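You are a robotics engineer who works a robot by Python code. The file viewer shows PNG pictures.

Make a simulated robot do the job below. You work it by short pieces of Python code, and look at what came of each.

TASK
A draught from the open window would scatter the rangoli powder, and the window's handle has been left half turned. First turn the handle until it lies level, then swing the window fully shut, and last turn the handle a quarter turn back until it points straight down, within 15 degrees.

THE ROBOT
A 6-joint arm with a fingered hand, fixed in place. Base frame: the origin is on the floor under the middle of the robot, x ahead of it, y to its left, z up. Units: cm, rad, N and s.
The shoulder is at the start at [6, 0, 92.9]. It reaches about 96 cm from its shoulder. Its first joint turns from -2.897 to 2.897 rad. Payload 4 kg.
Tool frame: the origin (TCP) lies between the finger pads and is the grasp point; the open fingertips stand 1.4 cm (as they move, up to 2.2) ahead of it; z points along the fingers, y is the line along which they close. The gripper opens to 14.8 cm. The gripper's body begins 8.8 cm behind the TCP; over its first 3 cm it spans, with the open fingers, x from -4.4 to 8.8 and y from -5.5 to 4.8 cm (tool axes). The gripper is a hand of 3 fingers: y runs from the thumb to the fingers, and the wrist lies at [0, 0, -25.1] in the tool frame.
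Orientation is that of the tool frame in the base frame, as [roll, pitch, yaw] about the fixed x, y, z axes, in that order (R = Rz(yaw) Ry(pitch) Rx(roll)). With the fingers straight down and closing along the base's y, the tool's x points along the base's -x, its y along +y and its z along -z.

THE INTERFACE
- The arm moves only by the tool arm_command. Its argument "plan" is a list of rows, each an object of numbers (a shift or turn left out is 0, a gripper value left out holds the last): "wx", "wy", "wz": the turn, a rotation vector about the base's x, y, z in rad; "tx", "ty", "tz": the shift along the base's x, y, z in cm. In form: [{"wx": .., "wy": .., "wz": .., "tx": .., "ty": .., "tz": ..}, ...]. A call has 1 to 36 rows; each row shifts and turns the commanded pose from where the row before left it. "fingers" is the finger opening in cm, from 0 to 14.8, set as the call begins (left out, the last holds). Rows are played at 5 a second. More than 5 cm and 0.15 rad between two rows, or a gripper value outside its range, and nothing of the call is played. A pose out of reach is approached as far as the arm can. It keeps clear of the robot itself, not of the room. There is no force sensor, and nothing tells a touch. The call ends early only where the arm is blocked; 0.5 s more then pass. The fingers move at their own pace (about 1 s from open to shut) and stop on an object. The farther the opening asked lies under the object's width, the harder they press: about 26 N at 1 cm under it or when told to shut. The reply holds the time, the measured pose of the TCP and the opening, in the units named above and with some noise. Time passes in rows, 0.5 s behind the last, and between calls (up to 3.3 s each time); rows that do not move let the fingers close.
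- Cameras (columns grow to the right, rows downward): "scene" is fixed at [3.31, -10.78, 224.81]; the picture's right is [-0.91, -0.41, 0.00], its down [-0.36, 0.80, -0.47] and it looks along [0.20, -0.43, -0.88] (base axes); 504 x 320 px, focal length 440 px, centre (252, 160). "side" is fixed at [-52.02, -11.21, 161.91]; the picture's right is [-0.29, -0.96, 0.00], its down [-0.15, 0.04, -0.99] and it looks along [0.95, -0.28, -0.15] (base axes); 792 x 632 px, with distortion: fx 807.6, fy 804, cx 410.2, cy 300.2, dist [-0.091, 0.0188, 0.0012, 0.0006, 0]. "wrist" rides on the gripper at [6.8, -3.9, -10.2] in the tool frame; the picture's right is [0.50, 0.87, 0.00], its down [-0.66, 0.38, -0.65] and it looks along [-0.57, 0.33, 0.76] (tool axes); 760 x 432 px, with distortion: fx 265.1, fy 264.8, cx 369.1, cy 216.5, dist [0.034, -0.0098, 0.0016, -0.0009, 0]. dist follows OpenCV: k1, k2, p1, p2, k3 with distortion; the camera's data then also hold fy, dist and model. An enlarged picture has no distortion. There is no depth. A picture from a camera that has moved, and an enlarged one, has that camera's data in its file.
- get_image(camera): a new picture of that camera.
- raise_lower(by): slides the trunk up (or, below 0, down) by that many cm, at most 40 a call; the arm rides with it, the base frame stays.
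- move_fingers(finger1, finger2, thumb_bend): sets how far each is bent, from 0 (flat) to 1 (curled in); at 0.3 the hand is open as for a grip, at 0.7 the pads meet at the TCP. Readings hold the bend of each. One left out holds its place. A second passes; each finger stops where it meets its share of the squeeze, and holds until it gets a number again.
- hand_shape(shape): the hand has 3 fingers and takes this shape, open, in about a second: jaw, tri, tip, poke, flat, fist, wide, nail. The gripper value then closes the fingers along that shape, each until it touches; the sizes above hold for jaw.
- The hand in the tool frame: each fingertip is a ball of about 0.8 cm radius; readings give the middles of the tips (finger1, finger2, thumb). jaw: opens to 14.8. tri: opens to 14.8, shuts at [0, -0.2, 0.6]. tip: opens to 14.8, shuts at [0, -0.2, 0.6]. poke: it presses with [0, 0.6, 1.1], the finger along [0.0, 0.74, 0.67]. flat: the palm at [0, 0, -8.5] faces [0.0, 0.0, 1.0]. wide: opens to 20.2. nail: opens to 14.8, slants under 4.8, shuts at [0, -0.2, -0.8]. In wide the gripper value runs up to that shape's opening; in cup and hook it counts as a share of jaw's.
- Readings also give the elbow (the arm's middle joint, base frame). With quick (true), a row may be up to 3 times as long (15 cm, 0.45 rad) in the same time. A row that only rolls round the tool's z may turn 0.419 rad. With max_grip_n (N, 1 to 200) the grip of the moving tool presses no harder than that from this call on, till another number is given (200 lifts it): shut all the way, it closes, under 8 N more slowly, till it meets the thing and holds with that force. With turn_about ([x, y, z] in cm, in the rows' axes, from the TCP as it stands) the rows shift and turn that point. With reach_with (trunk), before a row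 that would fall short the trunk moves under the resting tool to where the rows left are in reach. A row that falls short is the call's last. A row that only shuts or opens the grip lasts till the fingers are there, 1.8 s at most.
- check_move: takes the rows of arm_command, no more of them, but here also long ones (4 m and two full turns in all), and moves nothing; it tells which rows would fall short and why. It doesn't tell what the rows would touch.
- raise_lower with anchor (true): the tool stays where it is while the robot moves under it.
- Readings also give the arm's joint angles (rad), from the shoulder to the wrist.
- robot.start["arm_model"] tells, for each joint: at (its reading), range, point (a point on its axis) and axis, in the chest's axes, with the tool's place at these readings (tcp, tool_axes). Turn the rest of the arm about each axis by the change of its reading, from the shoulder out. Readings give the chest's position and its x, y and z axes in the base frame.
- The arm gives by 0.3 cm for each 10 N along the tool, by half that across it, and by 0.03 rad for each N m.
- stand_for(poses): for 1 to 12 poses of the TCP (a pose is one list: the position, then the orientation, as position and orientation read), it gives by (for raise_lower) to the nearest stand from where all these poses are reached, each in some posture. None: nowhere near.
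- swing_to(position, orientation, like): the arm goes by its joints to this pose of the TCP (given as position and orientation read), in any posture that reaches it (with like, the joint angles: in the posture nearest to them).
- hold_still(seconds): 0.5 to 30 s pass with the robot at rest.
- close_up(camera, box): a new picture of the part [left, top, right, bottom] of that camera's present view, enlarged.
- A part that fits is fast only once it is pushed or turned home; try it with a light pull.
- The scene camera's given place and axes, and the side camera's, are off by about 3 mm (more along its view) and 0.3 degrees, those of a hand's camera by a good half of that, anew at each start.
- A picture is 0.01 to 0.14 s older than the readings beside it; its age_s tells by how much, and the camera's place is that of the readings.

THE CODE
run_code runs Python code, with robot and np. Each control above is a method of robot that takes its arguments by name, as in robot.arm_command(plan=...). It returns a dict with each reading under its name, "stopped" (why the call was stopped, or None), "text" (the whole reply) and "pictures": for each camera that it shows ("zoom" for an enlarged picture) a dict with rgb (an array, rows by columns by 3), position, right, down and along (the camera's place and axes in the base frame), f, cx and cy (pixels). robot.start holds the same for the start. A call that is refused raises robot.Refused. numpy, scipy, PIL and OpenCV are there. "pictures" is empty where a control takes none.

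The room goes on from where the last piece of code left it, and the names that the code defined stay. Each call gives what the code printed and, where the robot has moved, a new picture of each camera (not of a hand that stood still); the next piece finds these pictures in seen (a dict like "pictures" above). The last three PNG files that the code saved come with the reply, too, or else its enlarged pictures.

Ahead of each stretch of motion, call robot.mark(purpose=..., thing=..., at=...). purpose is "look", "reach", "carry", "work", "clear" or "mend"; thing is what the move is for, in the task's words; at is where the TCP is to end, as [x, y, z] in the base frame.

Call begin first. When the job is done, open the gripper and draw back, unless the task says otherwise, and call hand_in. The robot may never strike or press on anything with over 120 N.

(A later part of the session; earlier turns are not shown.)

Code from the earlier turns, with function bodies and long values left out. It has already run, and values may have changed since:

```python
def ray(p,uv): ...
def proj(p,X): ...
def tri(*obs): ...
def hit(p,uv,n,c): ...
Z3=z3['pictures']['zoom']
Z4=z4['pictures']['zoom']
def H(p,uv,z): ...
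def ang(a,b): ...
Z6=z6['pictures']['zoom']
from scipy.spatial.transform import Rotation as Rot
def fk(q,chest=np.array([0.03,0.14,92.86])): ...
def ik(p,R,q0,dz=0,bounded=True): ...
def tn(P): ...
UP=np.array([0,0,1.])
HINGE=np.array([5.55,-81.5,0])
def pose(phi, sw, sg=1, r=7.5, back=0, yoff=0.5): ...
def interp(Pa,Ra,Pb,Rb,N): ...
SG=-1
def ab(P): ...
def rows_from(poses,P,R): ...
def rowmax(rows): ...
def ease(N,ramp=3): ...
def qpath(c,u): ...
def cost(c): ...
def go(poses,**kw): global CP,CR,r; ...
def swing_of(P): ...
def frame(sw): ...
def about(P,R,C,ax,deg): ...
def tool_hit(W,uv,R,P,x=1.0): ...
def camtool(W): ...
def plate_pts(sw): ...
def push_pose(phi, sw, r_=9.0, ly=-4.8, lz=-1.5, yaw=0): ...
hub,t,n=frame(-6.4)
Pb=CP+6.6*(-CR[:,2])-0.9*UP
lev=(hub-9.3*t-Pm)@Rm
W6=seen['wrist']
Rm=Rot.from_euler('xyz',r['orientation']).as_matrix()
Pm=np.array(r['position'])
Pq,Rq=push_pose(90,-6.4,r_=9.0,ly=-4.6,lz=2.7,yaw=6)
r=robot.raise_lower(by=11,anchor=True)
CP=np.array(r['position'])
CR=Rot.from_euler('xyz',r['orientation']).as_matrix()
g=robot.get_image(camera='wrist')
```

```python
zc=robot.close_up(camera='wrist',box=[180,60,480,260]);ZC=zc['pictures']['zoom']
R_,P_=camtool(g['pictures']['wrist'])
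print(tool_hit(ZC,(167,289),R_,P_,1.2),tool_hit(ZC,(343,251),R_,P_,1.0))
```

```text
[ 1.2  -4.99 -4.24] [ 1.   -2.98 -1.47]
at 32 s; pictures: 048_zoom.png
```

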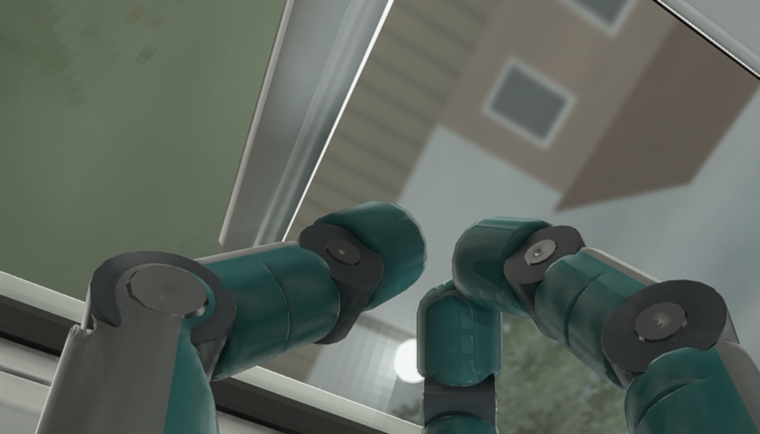

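```python
CP=0.5*CP+0.5*np.array(r['position'])
LY,LZ=-4.6,-1.4
Ltot=4.1+30.5*np.radians(18.9)
v=np.array([.5,1,1.2,1.2,1.2,1.3,1.3,1.3,1.3,1.2,1.1,.9,.7,.5,.3]);S=np.cumsum(v)/v.sum()*Ltot
ps=[]
for d in S:
    lz=max(LZ,2.7-d);sw_=-6.4+np.degrees(max(0,d-4.1)/30.5)
    ps.append(push_pose(90,sw_,r_=9.0,ly=LY,lz=lz,yaw=6*(1-d/Ltot)))
print(rowmax(rows_from(ps,CP,CR)),robot.check_move(plan=rows_from(ps,CP,CR))['text'])
robot.mark(purpose='work',thing="window",at=[float(x) for x in ps[-1][0]])
go(ps)
zd=robot.close_up(camera='scene',box=[170,120,290,200])
zg=robot.close_up(camera='scene',box=[175,170,255,225])
```

```text
(np.float64(1.22209610732641), np.float64(0.031163054261340382)) every row is in reach
fingertips at the last pose, as now bent (base frame): [[26.1, -58.3, 151.7], [25.2, -59.3, 151.7], [25.6, -58.7, 149.7]]
time: 35.5
position: [25.24, -58.23, 151.51]
orientation: [1.579, 0.003, 0.775]
width: 0.0
shape: jaw
bend: [0.71, 0.71, 0.71]
fingertips: [[0.52, 0.21, 0.62], [-0.53, 0.3, 0.53], [0.06, -0.61, 0.58]]
joint angles: [1.525, 0.173, 0.0, 1.196, 1.107, 0.88, -1.497]
elbow: [6.51, -10.82, 141.82]
joints allow a turn about the tool's z of: [4.538, -1.396]
trunk travel left (down, up): [-47.0, 12.0]
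chest position: [-0.12, 0.05, 103.79]
chest axes: [[1.0, 0.0, 0.0007], [0.0, 1.0, 0.0001], [-0.0007, -0.0001, 1.0]]
stopped None err (tool axes) [0.11 0.17 0.05] rot err [0.008, -0.002, -0.003]
at 36 s; pictures: scene, wrist, side, 051_zoom.png, 052_zoom.png
```

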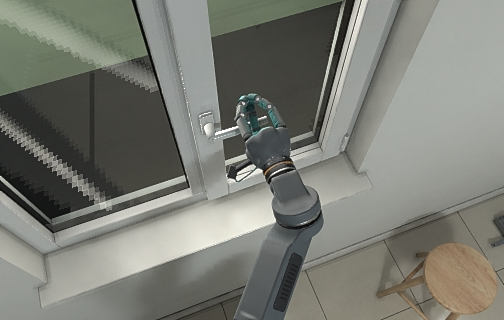

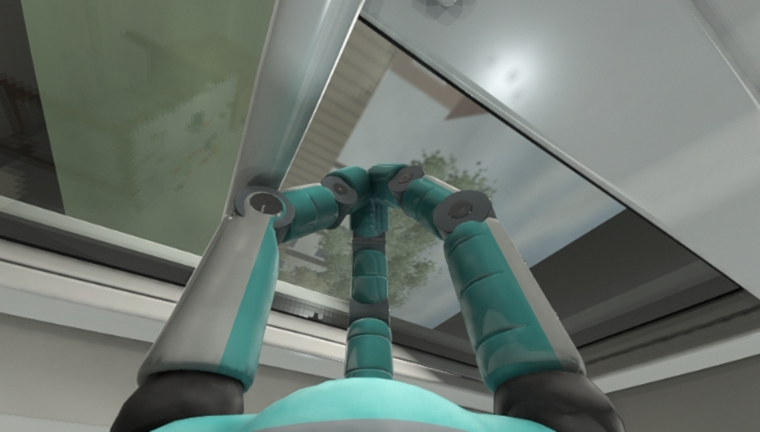

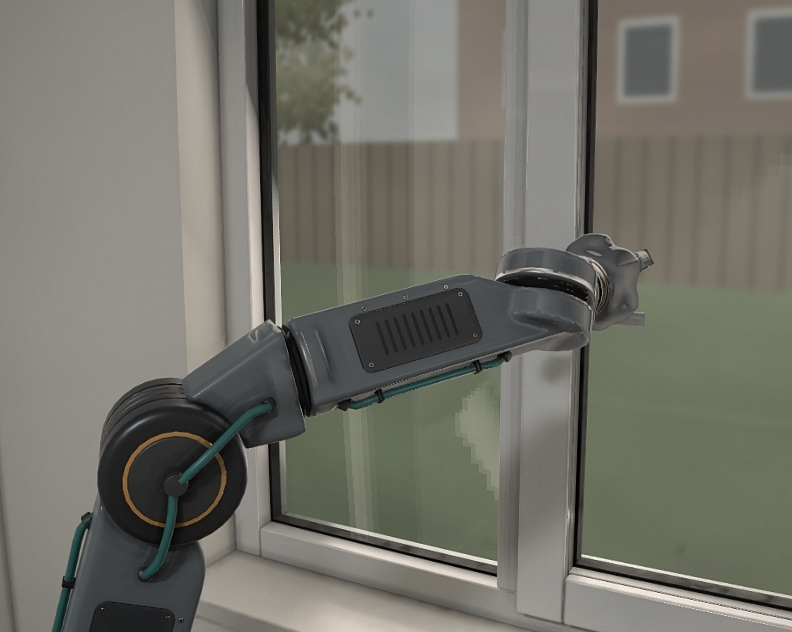

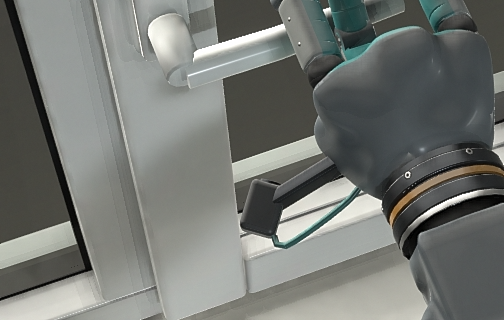

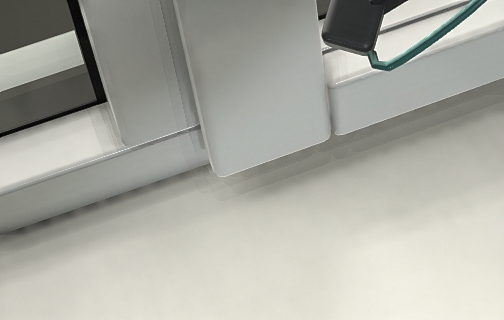

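```python
W7=seen['wrist']
Rm=Rot.from_euler('xyz',r['orientation']).as_matrix();Pm=np.array(r['position'])
ZD=zd['pictures']['zoom'];ZG=zg['pictures']['zoom']
def ang_about(P,P0_):
    return np.degrees(np.arctan2(*(P0_-HINGE)[[1,0]])-np.arctan2(*(P-HINGE)[[1,0]]))
c0=H(Z4,(236,257),105.5);c1=H(ZG,(220,177),105.5);print('corner',c0,c1,ab(c1),ang_about(c1,c0))
c0=H(Z4,(309,217),105.5);c1=H(ZG,(333,137),105.5);print('joint',c0,c1,ab(c1),ang_about(c1,c0),'hinge side',ab(H(Z3,(197,205),105.5)))
hb=H(ZD,(182,76),146.74);print('hub',hb,swing_of(hb))
print('thumb',tool_hit(W7,(264,204),Rm,Pm,1.2),tool_hit(W7,(341,188),Rm,Pm,1.0))
z11=robot.close_up(camera='side',box=[470,520,620,632])
z12=robot.close_up(camera='scene',box=[290,115,380,185])
z13=robot.close_up(camera='scene',box=[165,70,255,150])
```

```text
corner [ 29.25 -46.71 105.5 ] [ 35.59 -51.93 105.5 ] [-11.55 -61.89 105.5 ] 11.187869549041471
joint [ 25.79 -51.61 105.5 ] [ 31.35 -56.27 105.5 ] [-17.62 -61.96 105.5 ] 11.536086105084758 hinge side [-47.82 -61.09 105.5 ]
hub [ 30.11 -50.25 146.74] 11.334079880479452
thumb [ 1.2  -4.07 -4.28] [ 1.   -1.73 -1.52]
at 36 s; pictures: 054_zoom.png, 055_zoom.png, 056_zoom.png
```

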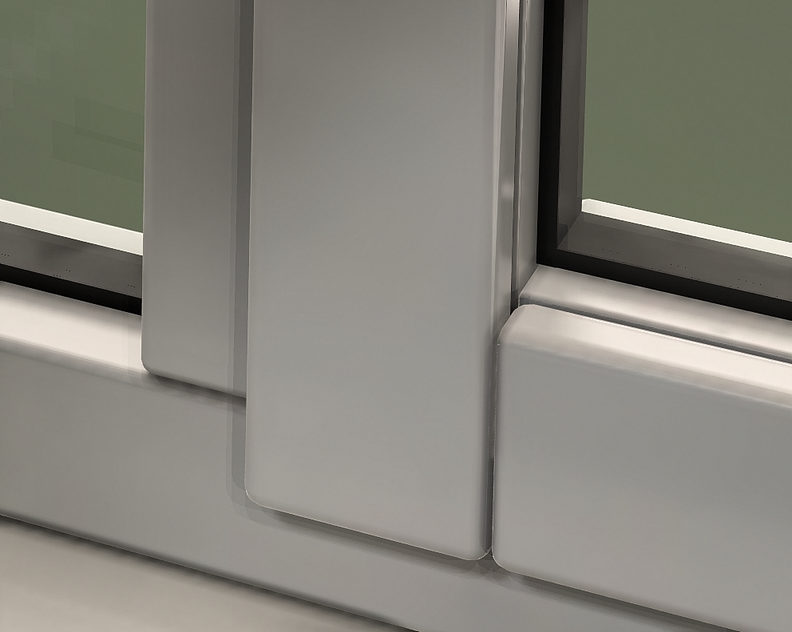

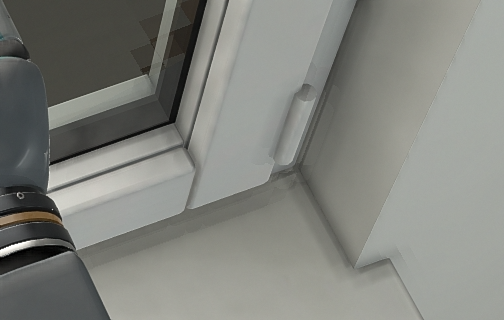

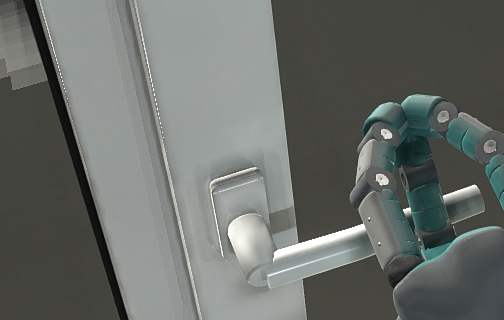

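```python
Z11,Z12,Z13=[z['pictures']['zoom'] for z in (z11,z12,z13)]
c1,e=tri((ZG,(333,137)),(Z11,(491,558)));print(c1,e,ab(c1))
c2=H(Z12,(186,210),c1[2]);print(c2,ab(c2),ang(c2,c1))
c3,e=tri((ZG,(220,177)),(Z11,(250,498)));print(c3,e,ab(c3))
m,e=tri((ZG,(124,148)),(Z11,(146,370)));print('mullion',m,e,ab(m))
print('frame at sill',ab(H(Z12,(297,170),102.6)),ab(H(Z6,(104,128),102.6)),ab(H(ZG,(100,205),102.6)))
hub,t,n=frame(11.35);print('lever in tool',(hub-9*t-Pm)@Rm)
T=hit(Z13,(481,197),n,n@hub-0.25);d=T-hub;print('tip',T,np.linalg.norm(d),np.degrees(np.arctan2(-d@t,-d[2])))
```

```text
[ 31.02 -55.94 106.76] [0.15, 0.15] [-17.62 -61.49 106.76]
[ 10.31 -77.04 106.76] [-47.19 -61.77 106.76] (np.float64(45.53), np.float64(29.57))
[ 35.25 -51.62 106.68] [0.1, 0.1] [-11.58 -61.43 106.68]
mullion [ 40.04 -50.78 107.68] [0.17, 0.17] [ -7.59 -64.22 107.68]
frame at sill [-57.25 -63.74 102.6 ] [ 37.19 -64.07 102.6 ] [ -5.45 -63.84 102.6 ]
lever in tool [-0.19 -4.79 -2.01]
tip [ 21.67 -59.3  146.91] 12.105246710818097 90.8218319094025
at 36 s; pictures: none, as the robot has not moved
```

```python
Pa=CP.copy();hub,t,n=frame(12)
ps=[(Pa+u*(-1.3*n-0.3*UP),CR) for u in (0.35,0.65,0.87,1)]
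robot.mark(purpose='work',thing="window",at=[float(x) for x in ps[-1][0]])
go(ps)
zg2=robot.close_up(camera='scene',box=[175,170,255,225])
z11b=robot.close_up(camera='side',box=[470,520,620,632])
z13b=robot.close_up(camera='scene',box=[165,70,255,150])
```

```text
time: 36.6
position: [25.51, -58.39, 151.42]
orientation: [1.591, 0.002, 0.77]
width: 0.0
shape: jaw
bend: [0.71, 0.71, 0.71]
fingertips: [[0.49, 0.31, 0.64], [-0.53, 0.3, 0.53], [0.06, -0.61, 0.58]]
joint angles: [1.515, 0.192, 0.0, 1.168, 1.075, 0.869, -1.463]
elbow: [6.6, -11.06, 141.85]
joints allow a turn about the tool's z of: [4.363, -1.396]
trunk travel left (down, up): [-47.0, 12.0]
chest position: [-0.22, 0.13, 103.78]
chest axes: [[1.0, -0.0001, 0.0017], [0.0001, 1.0, -0.0015], [-0.0017, 0.0015, 1.0]]
stopped None err (tool axes) [ 0.17  0.38 -0.95] rot err [0.02, -0.007, -0.002]
at 37 s; pictures: scene, wrist, side, 058_zoom.png, 059_zoom.png, 060_zoom.png
```

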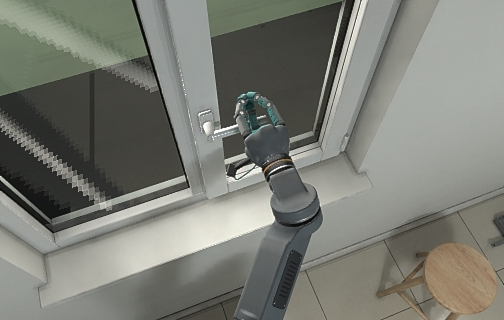

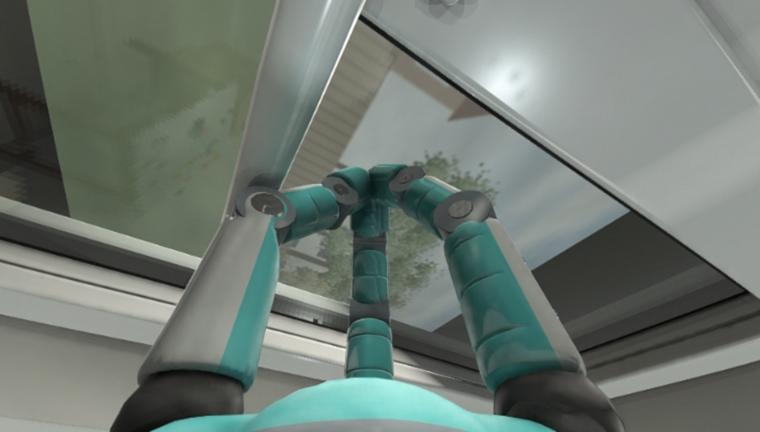

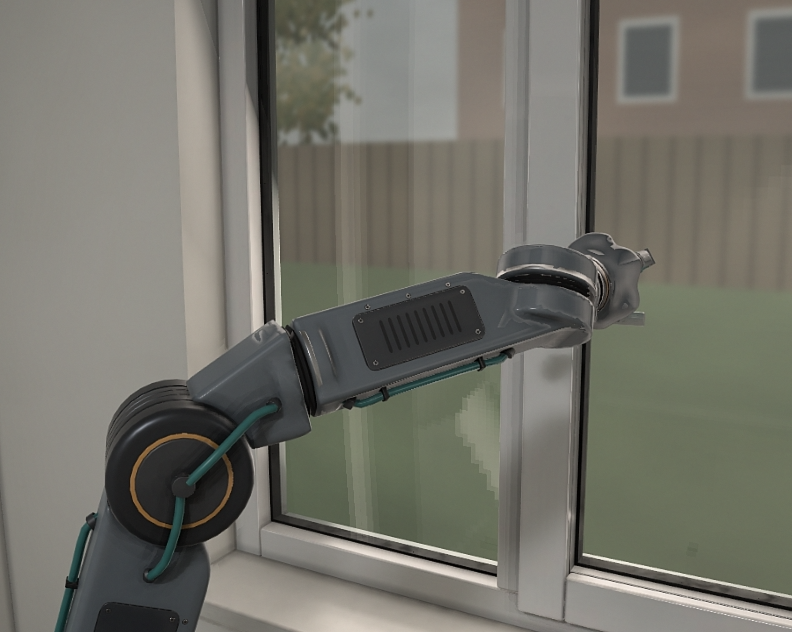

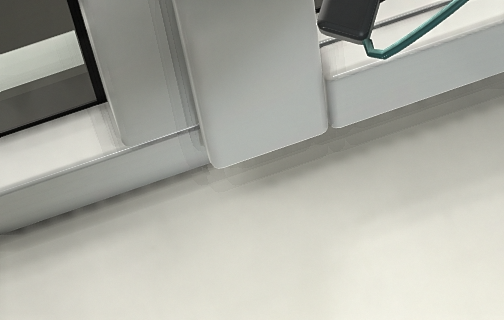

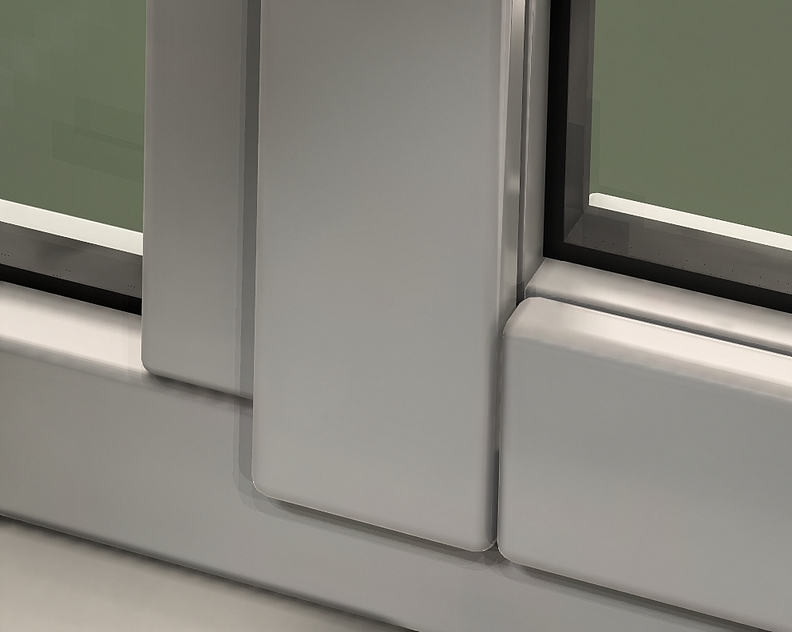

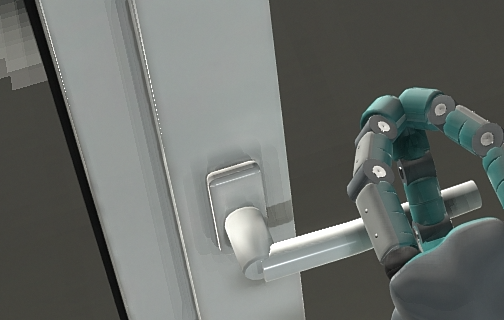

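```python
W8=seen['wrist']
Rm=Rot.from_euler('xyz',r['orientation']).as_matrix();Pm=np.array(r['position'])
ZG2,Z11b,Z13b=[z['pictures']['zoom'] for z in (zg2,z11b,z13b)]
c1b=H(ZG2,(331,129),106.76);c1a=H(ZG,(333,137),106.76);print(ab(c1a),ab(c1b),ang_about(c1b,c1a))
c3b,e=tri((ZG2,(218,168)),(Z11b,(257,489)));print(ab(c3b),ang_about(c3b,c3))
z12b=robot.close_up(camera='scene',box=[290,115,380,185])
# direction of the sash's bottom edge and of the fixed frame's edges in the side view (height known)
for name,W,a,b,z in (('sash rail',Z11b,(515,566),(785,631),106.76),('fixed rail',Z11b,(0,518),(415,631),102.6),('sash white line',Z11b,(600,196),(790,235),115),('fixed white line',Z11b,(0,200),(140,232),109)):
    print(name,ang(H(W,b,z),H(W,a,z)))
hub,t,n=frame(12);print('lever in tool',(hub-9*t-Pm)@Rm)
T=hit(Z13b,(479,193),n,n@hub-0.25);d=T-hub;print('tip',T,np.linalg.norm(d),np.degrees(np.arctan2(-d@t,-d[2])))
```

```text
[-17.49 -61.41 106.76] [-17.54 -61.86 106.76] 0.7166090671318859
[-11.6  -61.91 106.7 ] 0.6542408691286212
sash rail (np.float64(48.0), np.float64(6.35))
fixed rail (np.float64(45.86), np.float64(11.26))
sash white line (np.float64(47.51), np.float64(4.53))
fixed white line (np.float64(46.4), np.float64(4.05))
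lever in tool [-0.23 -4.72 -1.92]
tip [ 21.88 -59.52 146.86] 12.161372519186655 90.55217744626037
at 37 s; pictures: 062_zoom.png
```

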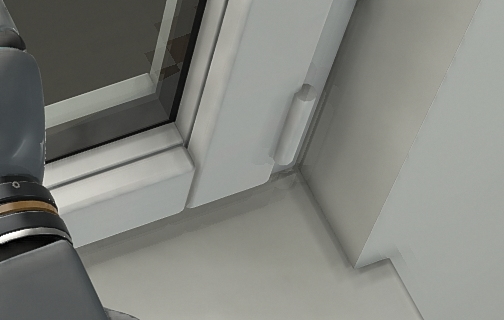

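```python
hub,t,n=frame(12)
Ps,Rs=CP.copy(),CR.copy()
A1=[-32*u for u in ease(8,2.2)]
A2=[-32-59*u for u in ease(13,2.5)]
allp=[about(Ps,Rs,hub,n,a) for a in A1+A2]
print(rowmax(rows_from(allp,CP,CR)),robot.check_move(plan=rows_from(allp,CP,CR))['text'])
robot.mark(purpose='work',thing="window's handle",at=[float(x) for x in allp[-1][0]])
go(allp[:8])
err=(np.array(r['position'])-CP)@CR
if r['stopped'] is None and abs(err[1])<1.1 and -1.6<err[2]<-0.3 and r['fingertips'][2][1]<0.2:
    go(allp[8:])
z13c=robot.close_up(camera='scene',box=[165,90,265,170])
z14=robot.close_up(camera='side',box=[480,240,660,440])
```

```text
(np.float64(0.9521622809643264), np.float64(0.09570113928221723)) every row is in reach
fingertips at the last pose, as now bent (base frame): [[29.7, -56.4, 138.3], [29.7, -56.4, 137.3], [30.3, -55.7, 137.8]]
time: 38.6
position: [24.37, -59.08, 146.78]
orientation: [1.605, -0.557, 0.769]
width: 0.0
shape: jaw
bend: [0.7, 0.7, 0.7]
fingertips: [[0.45, 0.72, 0.61], [-0.48, 0.81, 0.75], [-0.03, -0.08, 0.32]]
joint angles: [1.541, 0.183, 0.0, 1.326, 1.22, 0.888, -1.121]
elbow: [6.18, -10.63, 142.04]
joints allow a turn about the tool's z of: [4.189, -1.745]
trunk travel left (down, up): [-47.0, 12.0]
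chest position: [-0.47, 0.16, 103.82]
chest axes: [[1.0, -0.0001, 0.0042], [0.0001, 1.0, -0.002], [-0.0042, 0.002, 1.0]]
stopped None err (tool axes) [ 0.43  1.08 -1.27] rot err [0.026, -0.005, -0.001]
time: 41.7
position: [27.75, -55.68, 137.99]
orientation: [-2.003, -1.537, -1.882]
width: 0.0
shape: jaw
bend: [0.7, 0.7, 0.7]
fingertips: [[0.45, 0.72, 0.61], [-0.48, 0.81, 0.75], [-0.03, -0.08, 0.32]]
joint angles: [1.461, 0.101, 0.0, 1.721, 1.6, 0.864, -0.557]
elbow: [7.14, -7.75, 142.26]
joints allow a turn about the tool's z of: [3.491, -2.269]
trunk travel left (down, up): [-47.0, 12.0]
chest position: [-0.52, 0.09, 103.83]
chest axes: [[1.0, -0.0002, 0.0061], [0.0002, 1.0, 0.0001], [-0.0061, -0.0001, 1.0]]
stopped None err (tool axes) [ 0.31  1.15 -1.28] rot err [0.042, -0.006, 0.013]
at 42 s; pictures: scene, wrist, side, 066_zoom.png, 067_zoom.png
```

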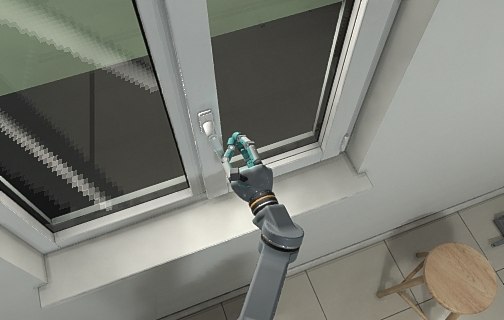

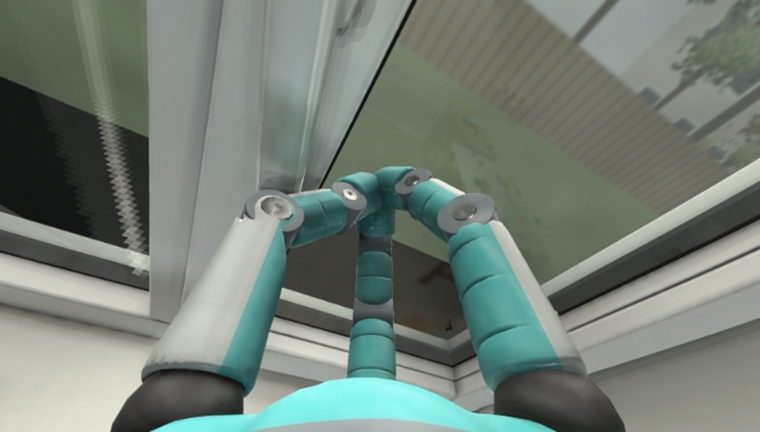

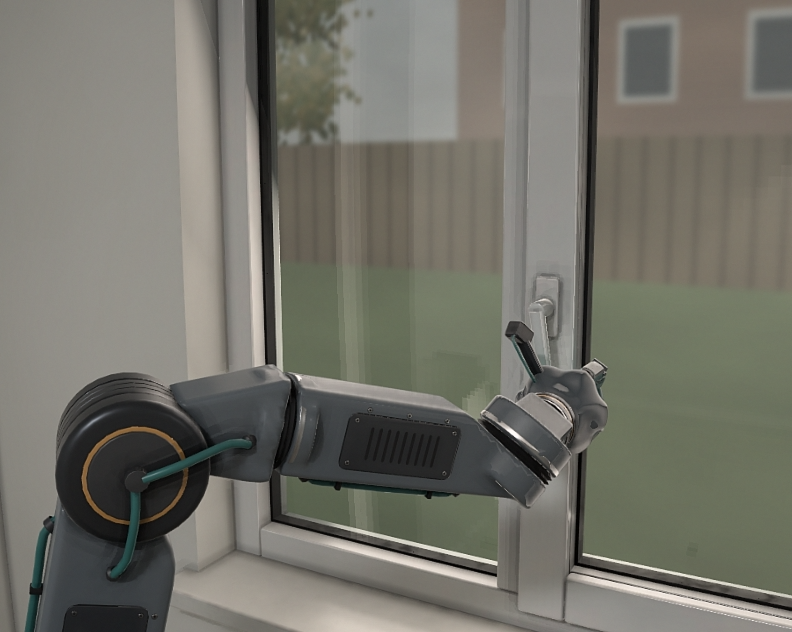

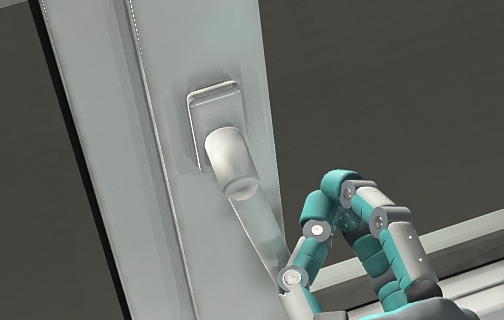

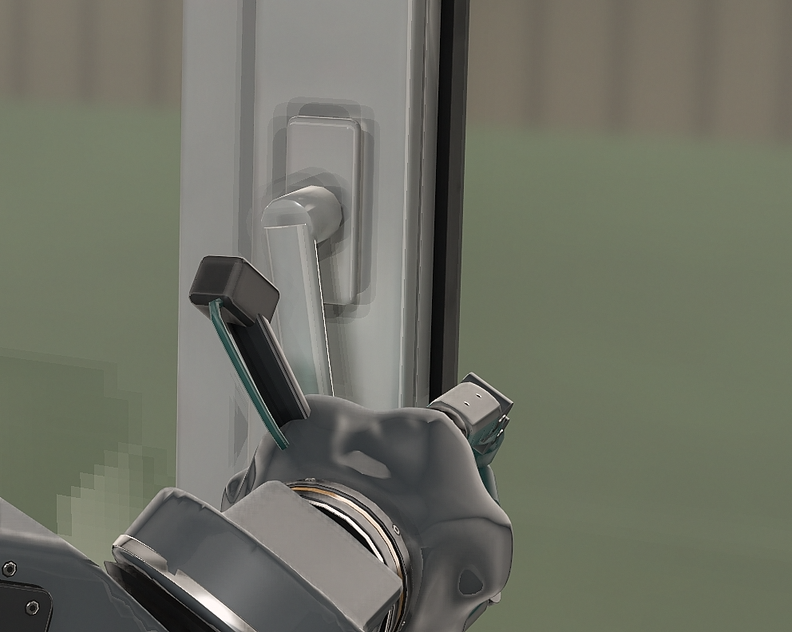

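```python
Z14=z14['pictures']['zoom'];Z13c=z13c['pictures']['zoom']
Rm=Rot.from_euler('xyz',r['orientation']).as_matrix();Pm=np.array(r['position'])
hb,e=tri((Z14,(287,224)),(Z13c,(241,189)));print(hb,e,swing_of(hb))
a=hit(Z14,(290,232),n,n@hub);b=hit(Z14,(308,375),n,n@hub);d=b-a;print('side',np.degrees(np.arctan2(-d@t,-d[2])),np.linalg.norm(d))
a=hit(Z13c,(245,203),n,n@hub);b=hit(Z13c,(275,265),n,n@hub);d=b-a;print('scene',np.degrees(np.arctan2(-d@t,-d[2])),np.linalg.norm(d))
for phi in (0,5,8,11): print(phi,proj(Z14,[pose(phi,12,SG,r=6,yoff=0)[0]]),(pose(phi,12,SG,r=9,yoff=0)[0]-Pm)@Rm)
```

```text
[ 30.29 -50.66 146.82] [0.09, 0.09] 11.906324256811354
side 8.906317523414598 5.2890598608623645
scene 8.834589471606561 7.625162773050659
0 [[282.51 387.97]] [-0.43 -5.35 -1.45]
5 [[296.14 388.91]] [-0.38 -4.57 -1.49]
8 [[304.32 388.89]] [-0.31 -4.1  -1.51]
11 [[312.48 388.43]] [-0.22 -3.64 -1.53]
at 42 s; pictures: none, as the robot has not moved
```

```python
ps=[about(Ps,Rs,hub,n,a) for a in (-94,-97,-99)]
robot.mark(purpose='work',thing="window's handle",at=[float(x) for x in ps[-1][0]])
go(ps)
Pa=CP.copy()
ps=[(Pa+a*n-b*t,CR) for a,b in ((0.7,0.8),(1.8,1.7),(3.6,2.4),(5.8,2.8),(7.5,3.0))]
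robot.mark(purpose='clear',thing="window's handle",at=[float(x) for x in ps[-1][0]])
go(ps)
z14=robot.close_up(camera='side',box=[480,240,660,440])
z11c=robot.close_up(camera='side',box=[470,520,620,632])
z13c=robot.close_up(camera='scene',box=[165,90,265,170])
```

```text
time: 42.9
position: [28.85, -54.73, 137.45]
orientation: [-1.625, -1.398, -2.262]
width: 0.0
shape: jaw
bend: [0.7, 0.7, 0.7]
fingertips: [[0.45, 0.72, 0.61], [-0.48, 0.81, 0.75], [-0.03, -0.08, 0.32]]
joint angles: [1.435, 0.084, 0.0, 1.766, 1.653, 0.852, -0.466]
elbow: [6.95, -6.85, 142.64]
joints allow a turn about the tool's z of: [3.491, -2.443]
trunk travel left (down, up): [-47.0, 12.0]
chest position: [-0.51, 0.05, 103.82]
chest axes: [[1.0, -0.0002, 0.006], [0.0002, 1.0, 0.0005], [-0.006, -0.0005, 1.0]]
stopped None err (tool axes) [ 0.39  0.95 -1.18] rot err [0.039, -0.007, 0.015]
time: 44.3
position: [23.08, -51.55, 137.39]
orientation: [-1.617, -1.411, -2.306]
width: 0.0
shape: jaw
bend: [0.7, 0.7, 0.7]
fingertips: [[0.48, 0.46, 0.68], [-0.52, 0.41, 0.77], [-0.06, -0.54, 0.48]]
joint angles: [1.59, -0.019, 0.0, 1.885, 1.569, 0.99, -0.497]
elbow: [5.84, -3.02, 143.07]
joints allow a turn about the tool's z of: [3.491, -2.443]
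trunk travel left (down, up): [-47.0, 12.0]
chest position: [-0.04, -0.04, 103.93]
chest axes: [[1.0, 0.0001, 0.0005], [-0.0001, 1.0, 0.0], [-0.0005, 0.0, 1.0]]
stopped None err (tool axes) [ 0.16 -0.19 -0.01] rot err [0.003, 0.001, 0.003]
at 44 s; pictures: scene, wrist, side, 071_zoom.png, 072_zoom.png, 073_zoom.png
```

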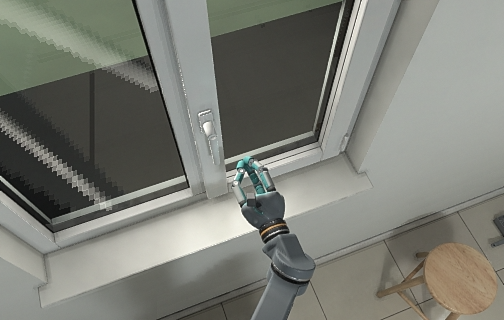

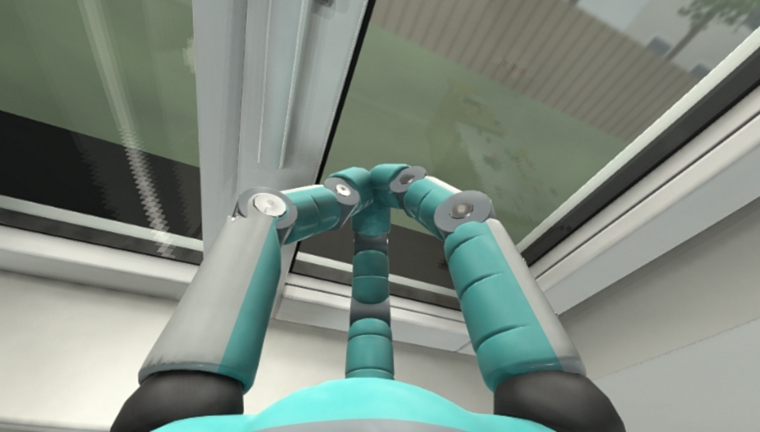

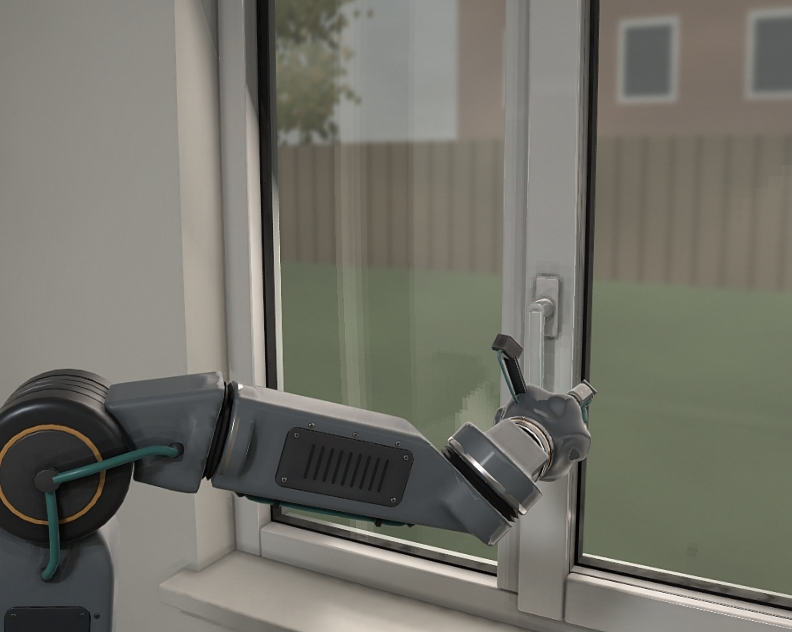

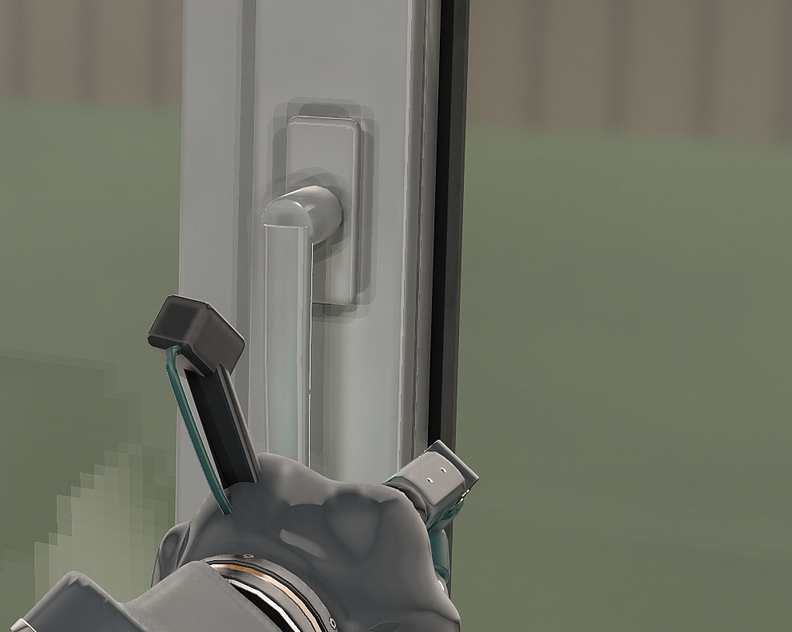

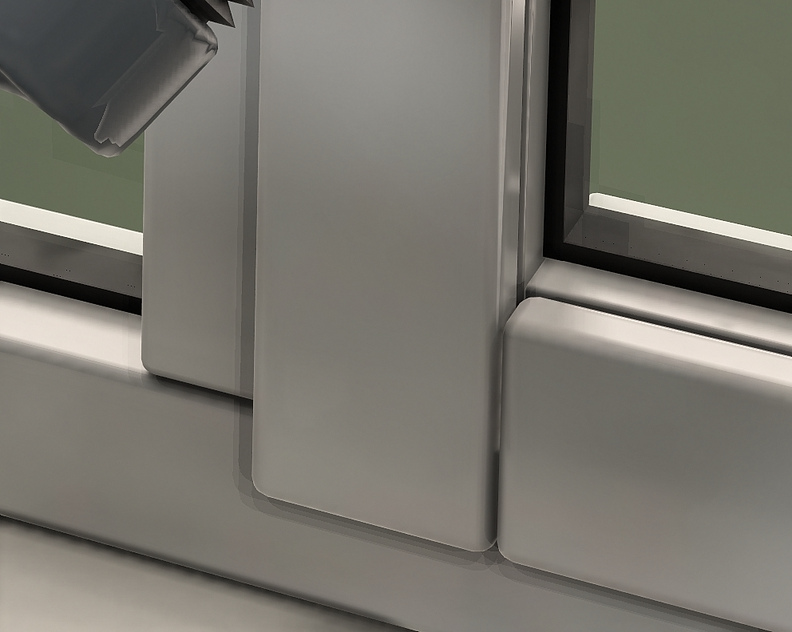

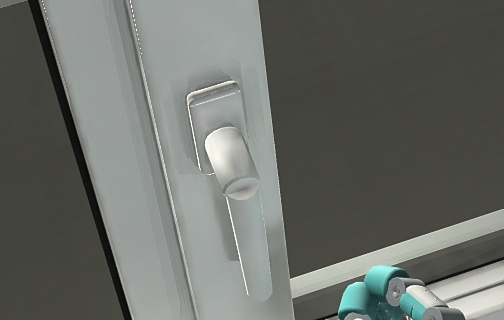

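```python
Pa=CP.copy()
ps=[(Pa+u*(11*n-2*t),CR) for u in ease(6,2)]
print(robot.check_move(plan=rows_from(ps,CP,CR))['text'])
robot.mark(purpose='clear',thing="window's handle",at=[float(x) for x in ps[-1][0]])
go(ps,fingers=14.8)
z13d=robot.close_up(camera='scene',box=[165,90,265,170]);zg3=robot.close_up(camera='scene',box=[175,170,255,225])
Z14=z14['pictures']['zoom'];Z13d=z13d['pictures']['zoom']
a=hit(Z14,(287,232),n,n@hub);b=hit(Z14,(288,450),n,n@hub);d=b-a;print('side angle',np.degrees(np.arctan2(-d@t,-d[2])))
b=hit(Z13d,(260,295),n,n@hub-.25);d=b-hub;print('scene angle',np.degrees(np.arctan2(-d@t,-d[2])))
```

```text
every row is in reach
fingertips at the last pose, as now bent (base frame): [[14.0, -46.2, 137.7], [14.1, -46.0, 136.7], [14.5, -45.3, 137.4]]
time: 45.9
position: [13.73, -45.03, 137.35]
orientation: [-1.621, -1.411, -2.305]
width: 14.74
shape: jaw
bend: [0.3, 0.3, 0.3]
fingertips: [[7.1, 4.12, 0.62], [-7.03, 4.14, 0.58], [0.0, -8.2, 0.6]]
joint angles: [1.918, -0.138, 0.0, 2.007, 1.311, 1.365, -0.552]
elbow: [6.51, 1.49, 143.11]
joints allow a turn about the tool's z of: [3.491, -2.443]
trunk travel left (down, up): [-47.0, 12.0]
chest position: [-0.05, -0.04, 103.93]
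chest axes: [[1.0, 0.0, 0.0006], [0.0, 1.0, 0.0], [-0.0006, 0.0, 1.0]]
stopped None err (tool axes) [ 0.12 -0.19 -0.23] rot err [0.0, 0.001, 0.003]
side angle 1.6929155076466509
scene angle 0.4388479897880782
at 46 s; pictures: scene, wrist, side, 077_zoom.png, 078_zoom.png
```

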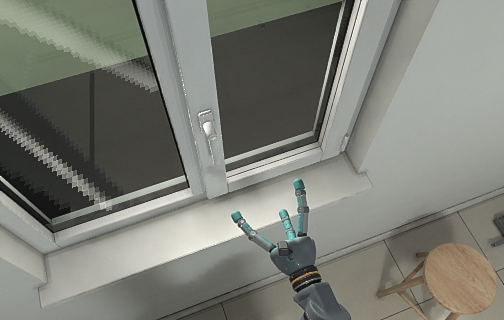

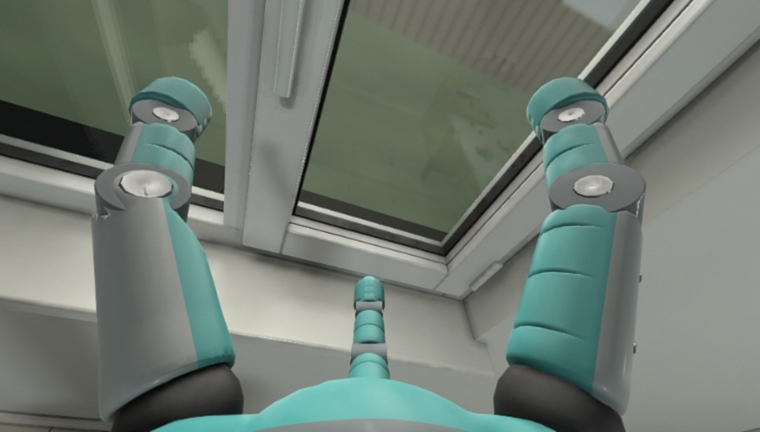

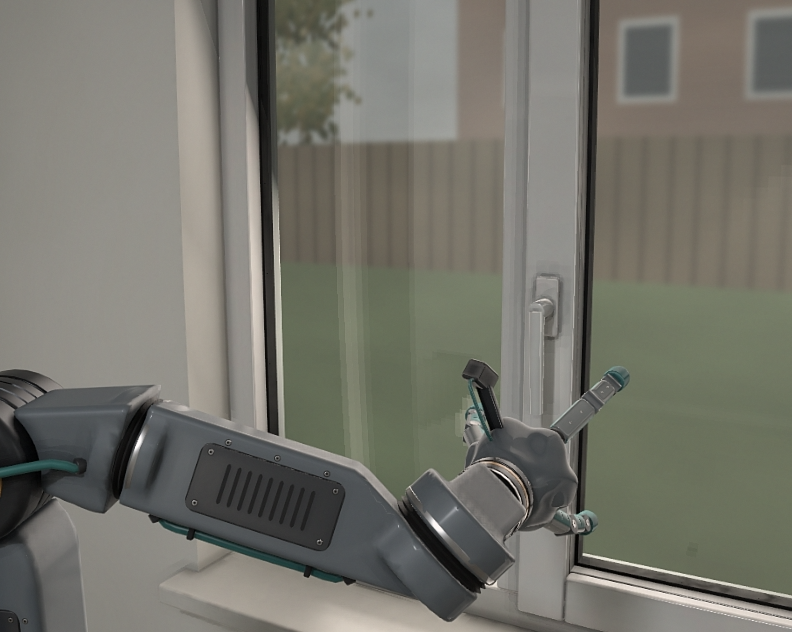

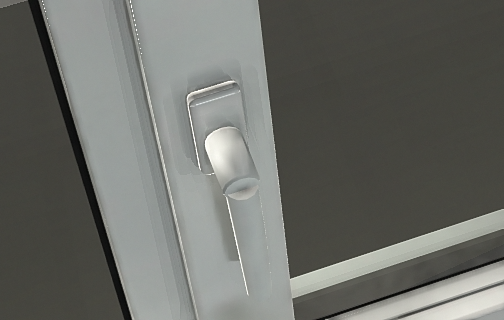

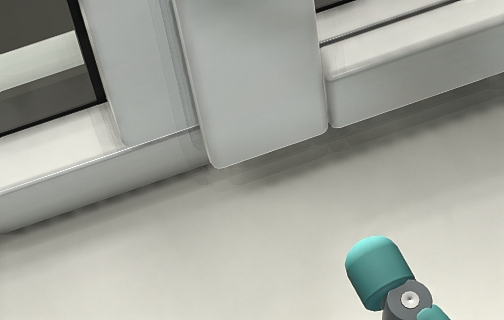

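Request:
hand_in()

```text
Handed in.
```

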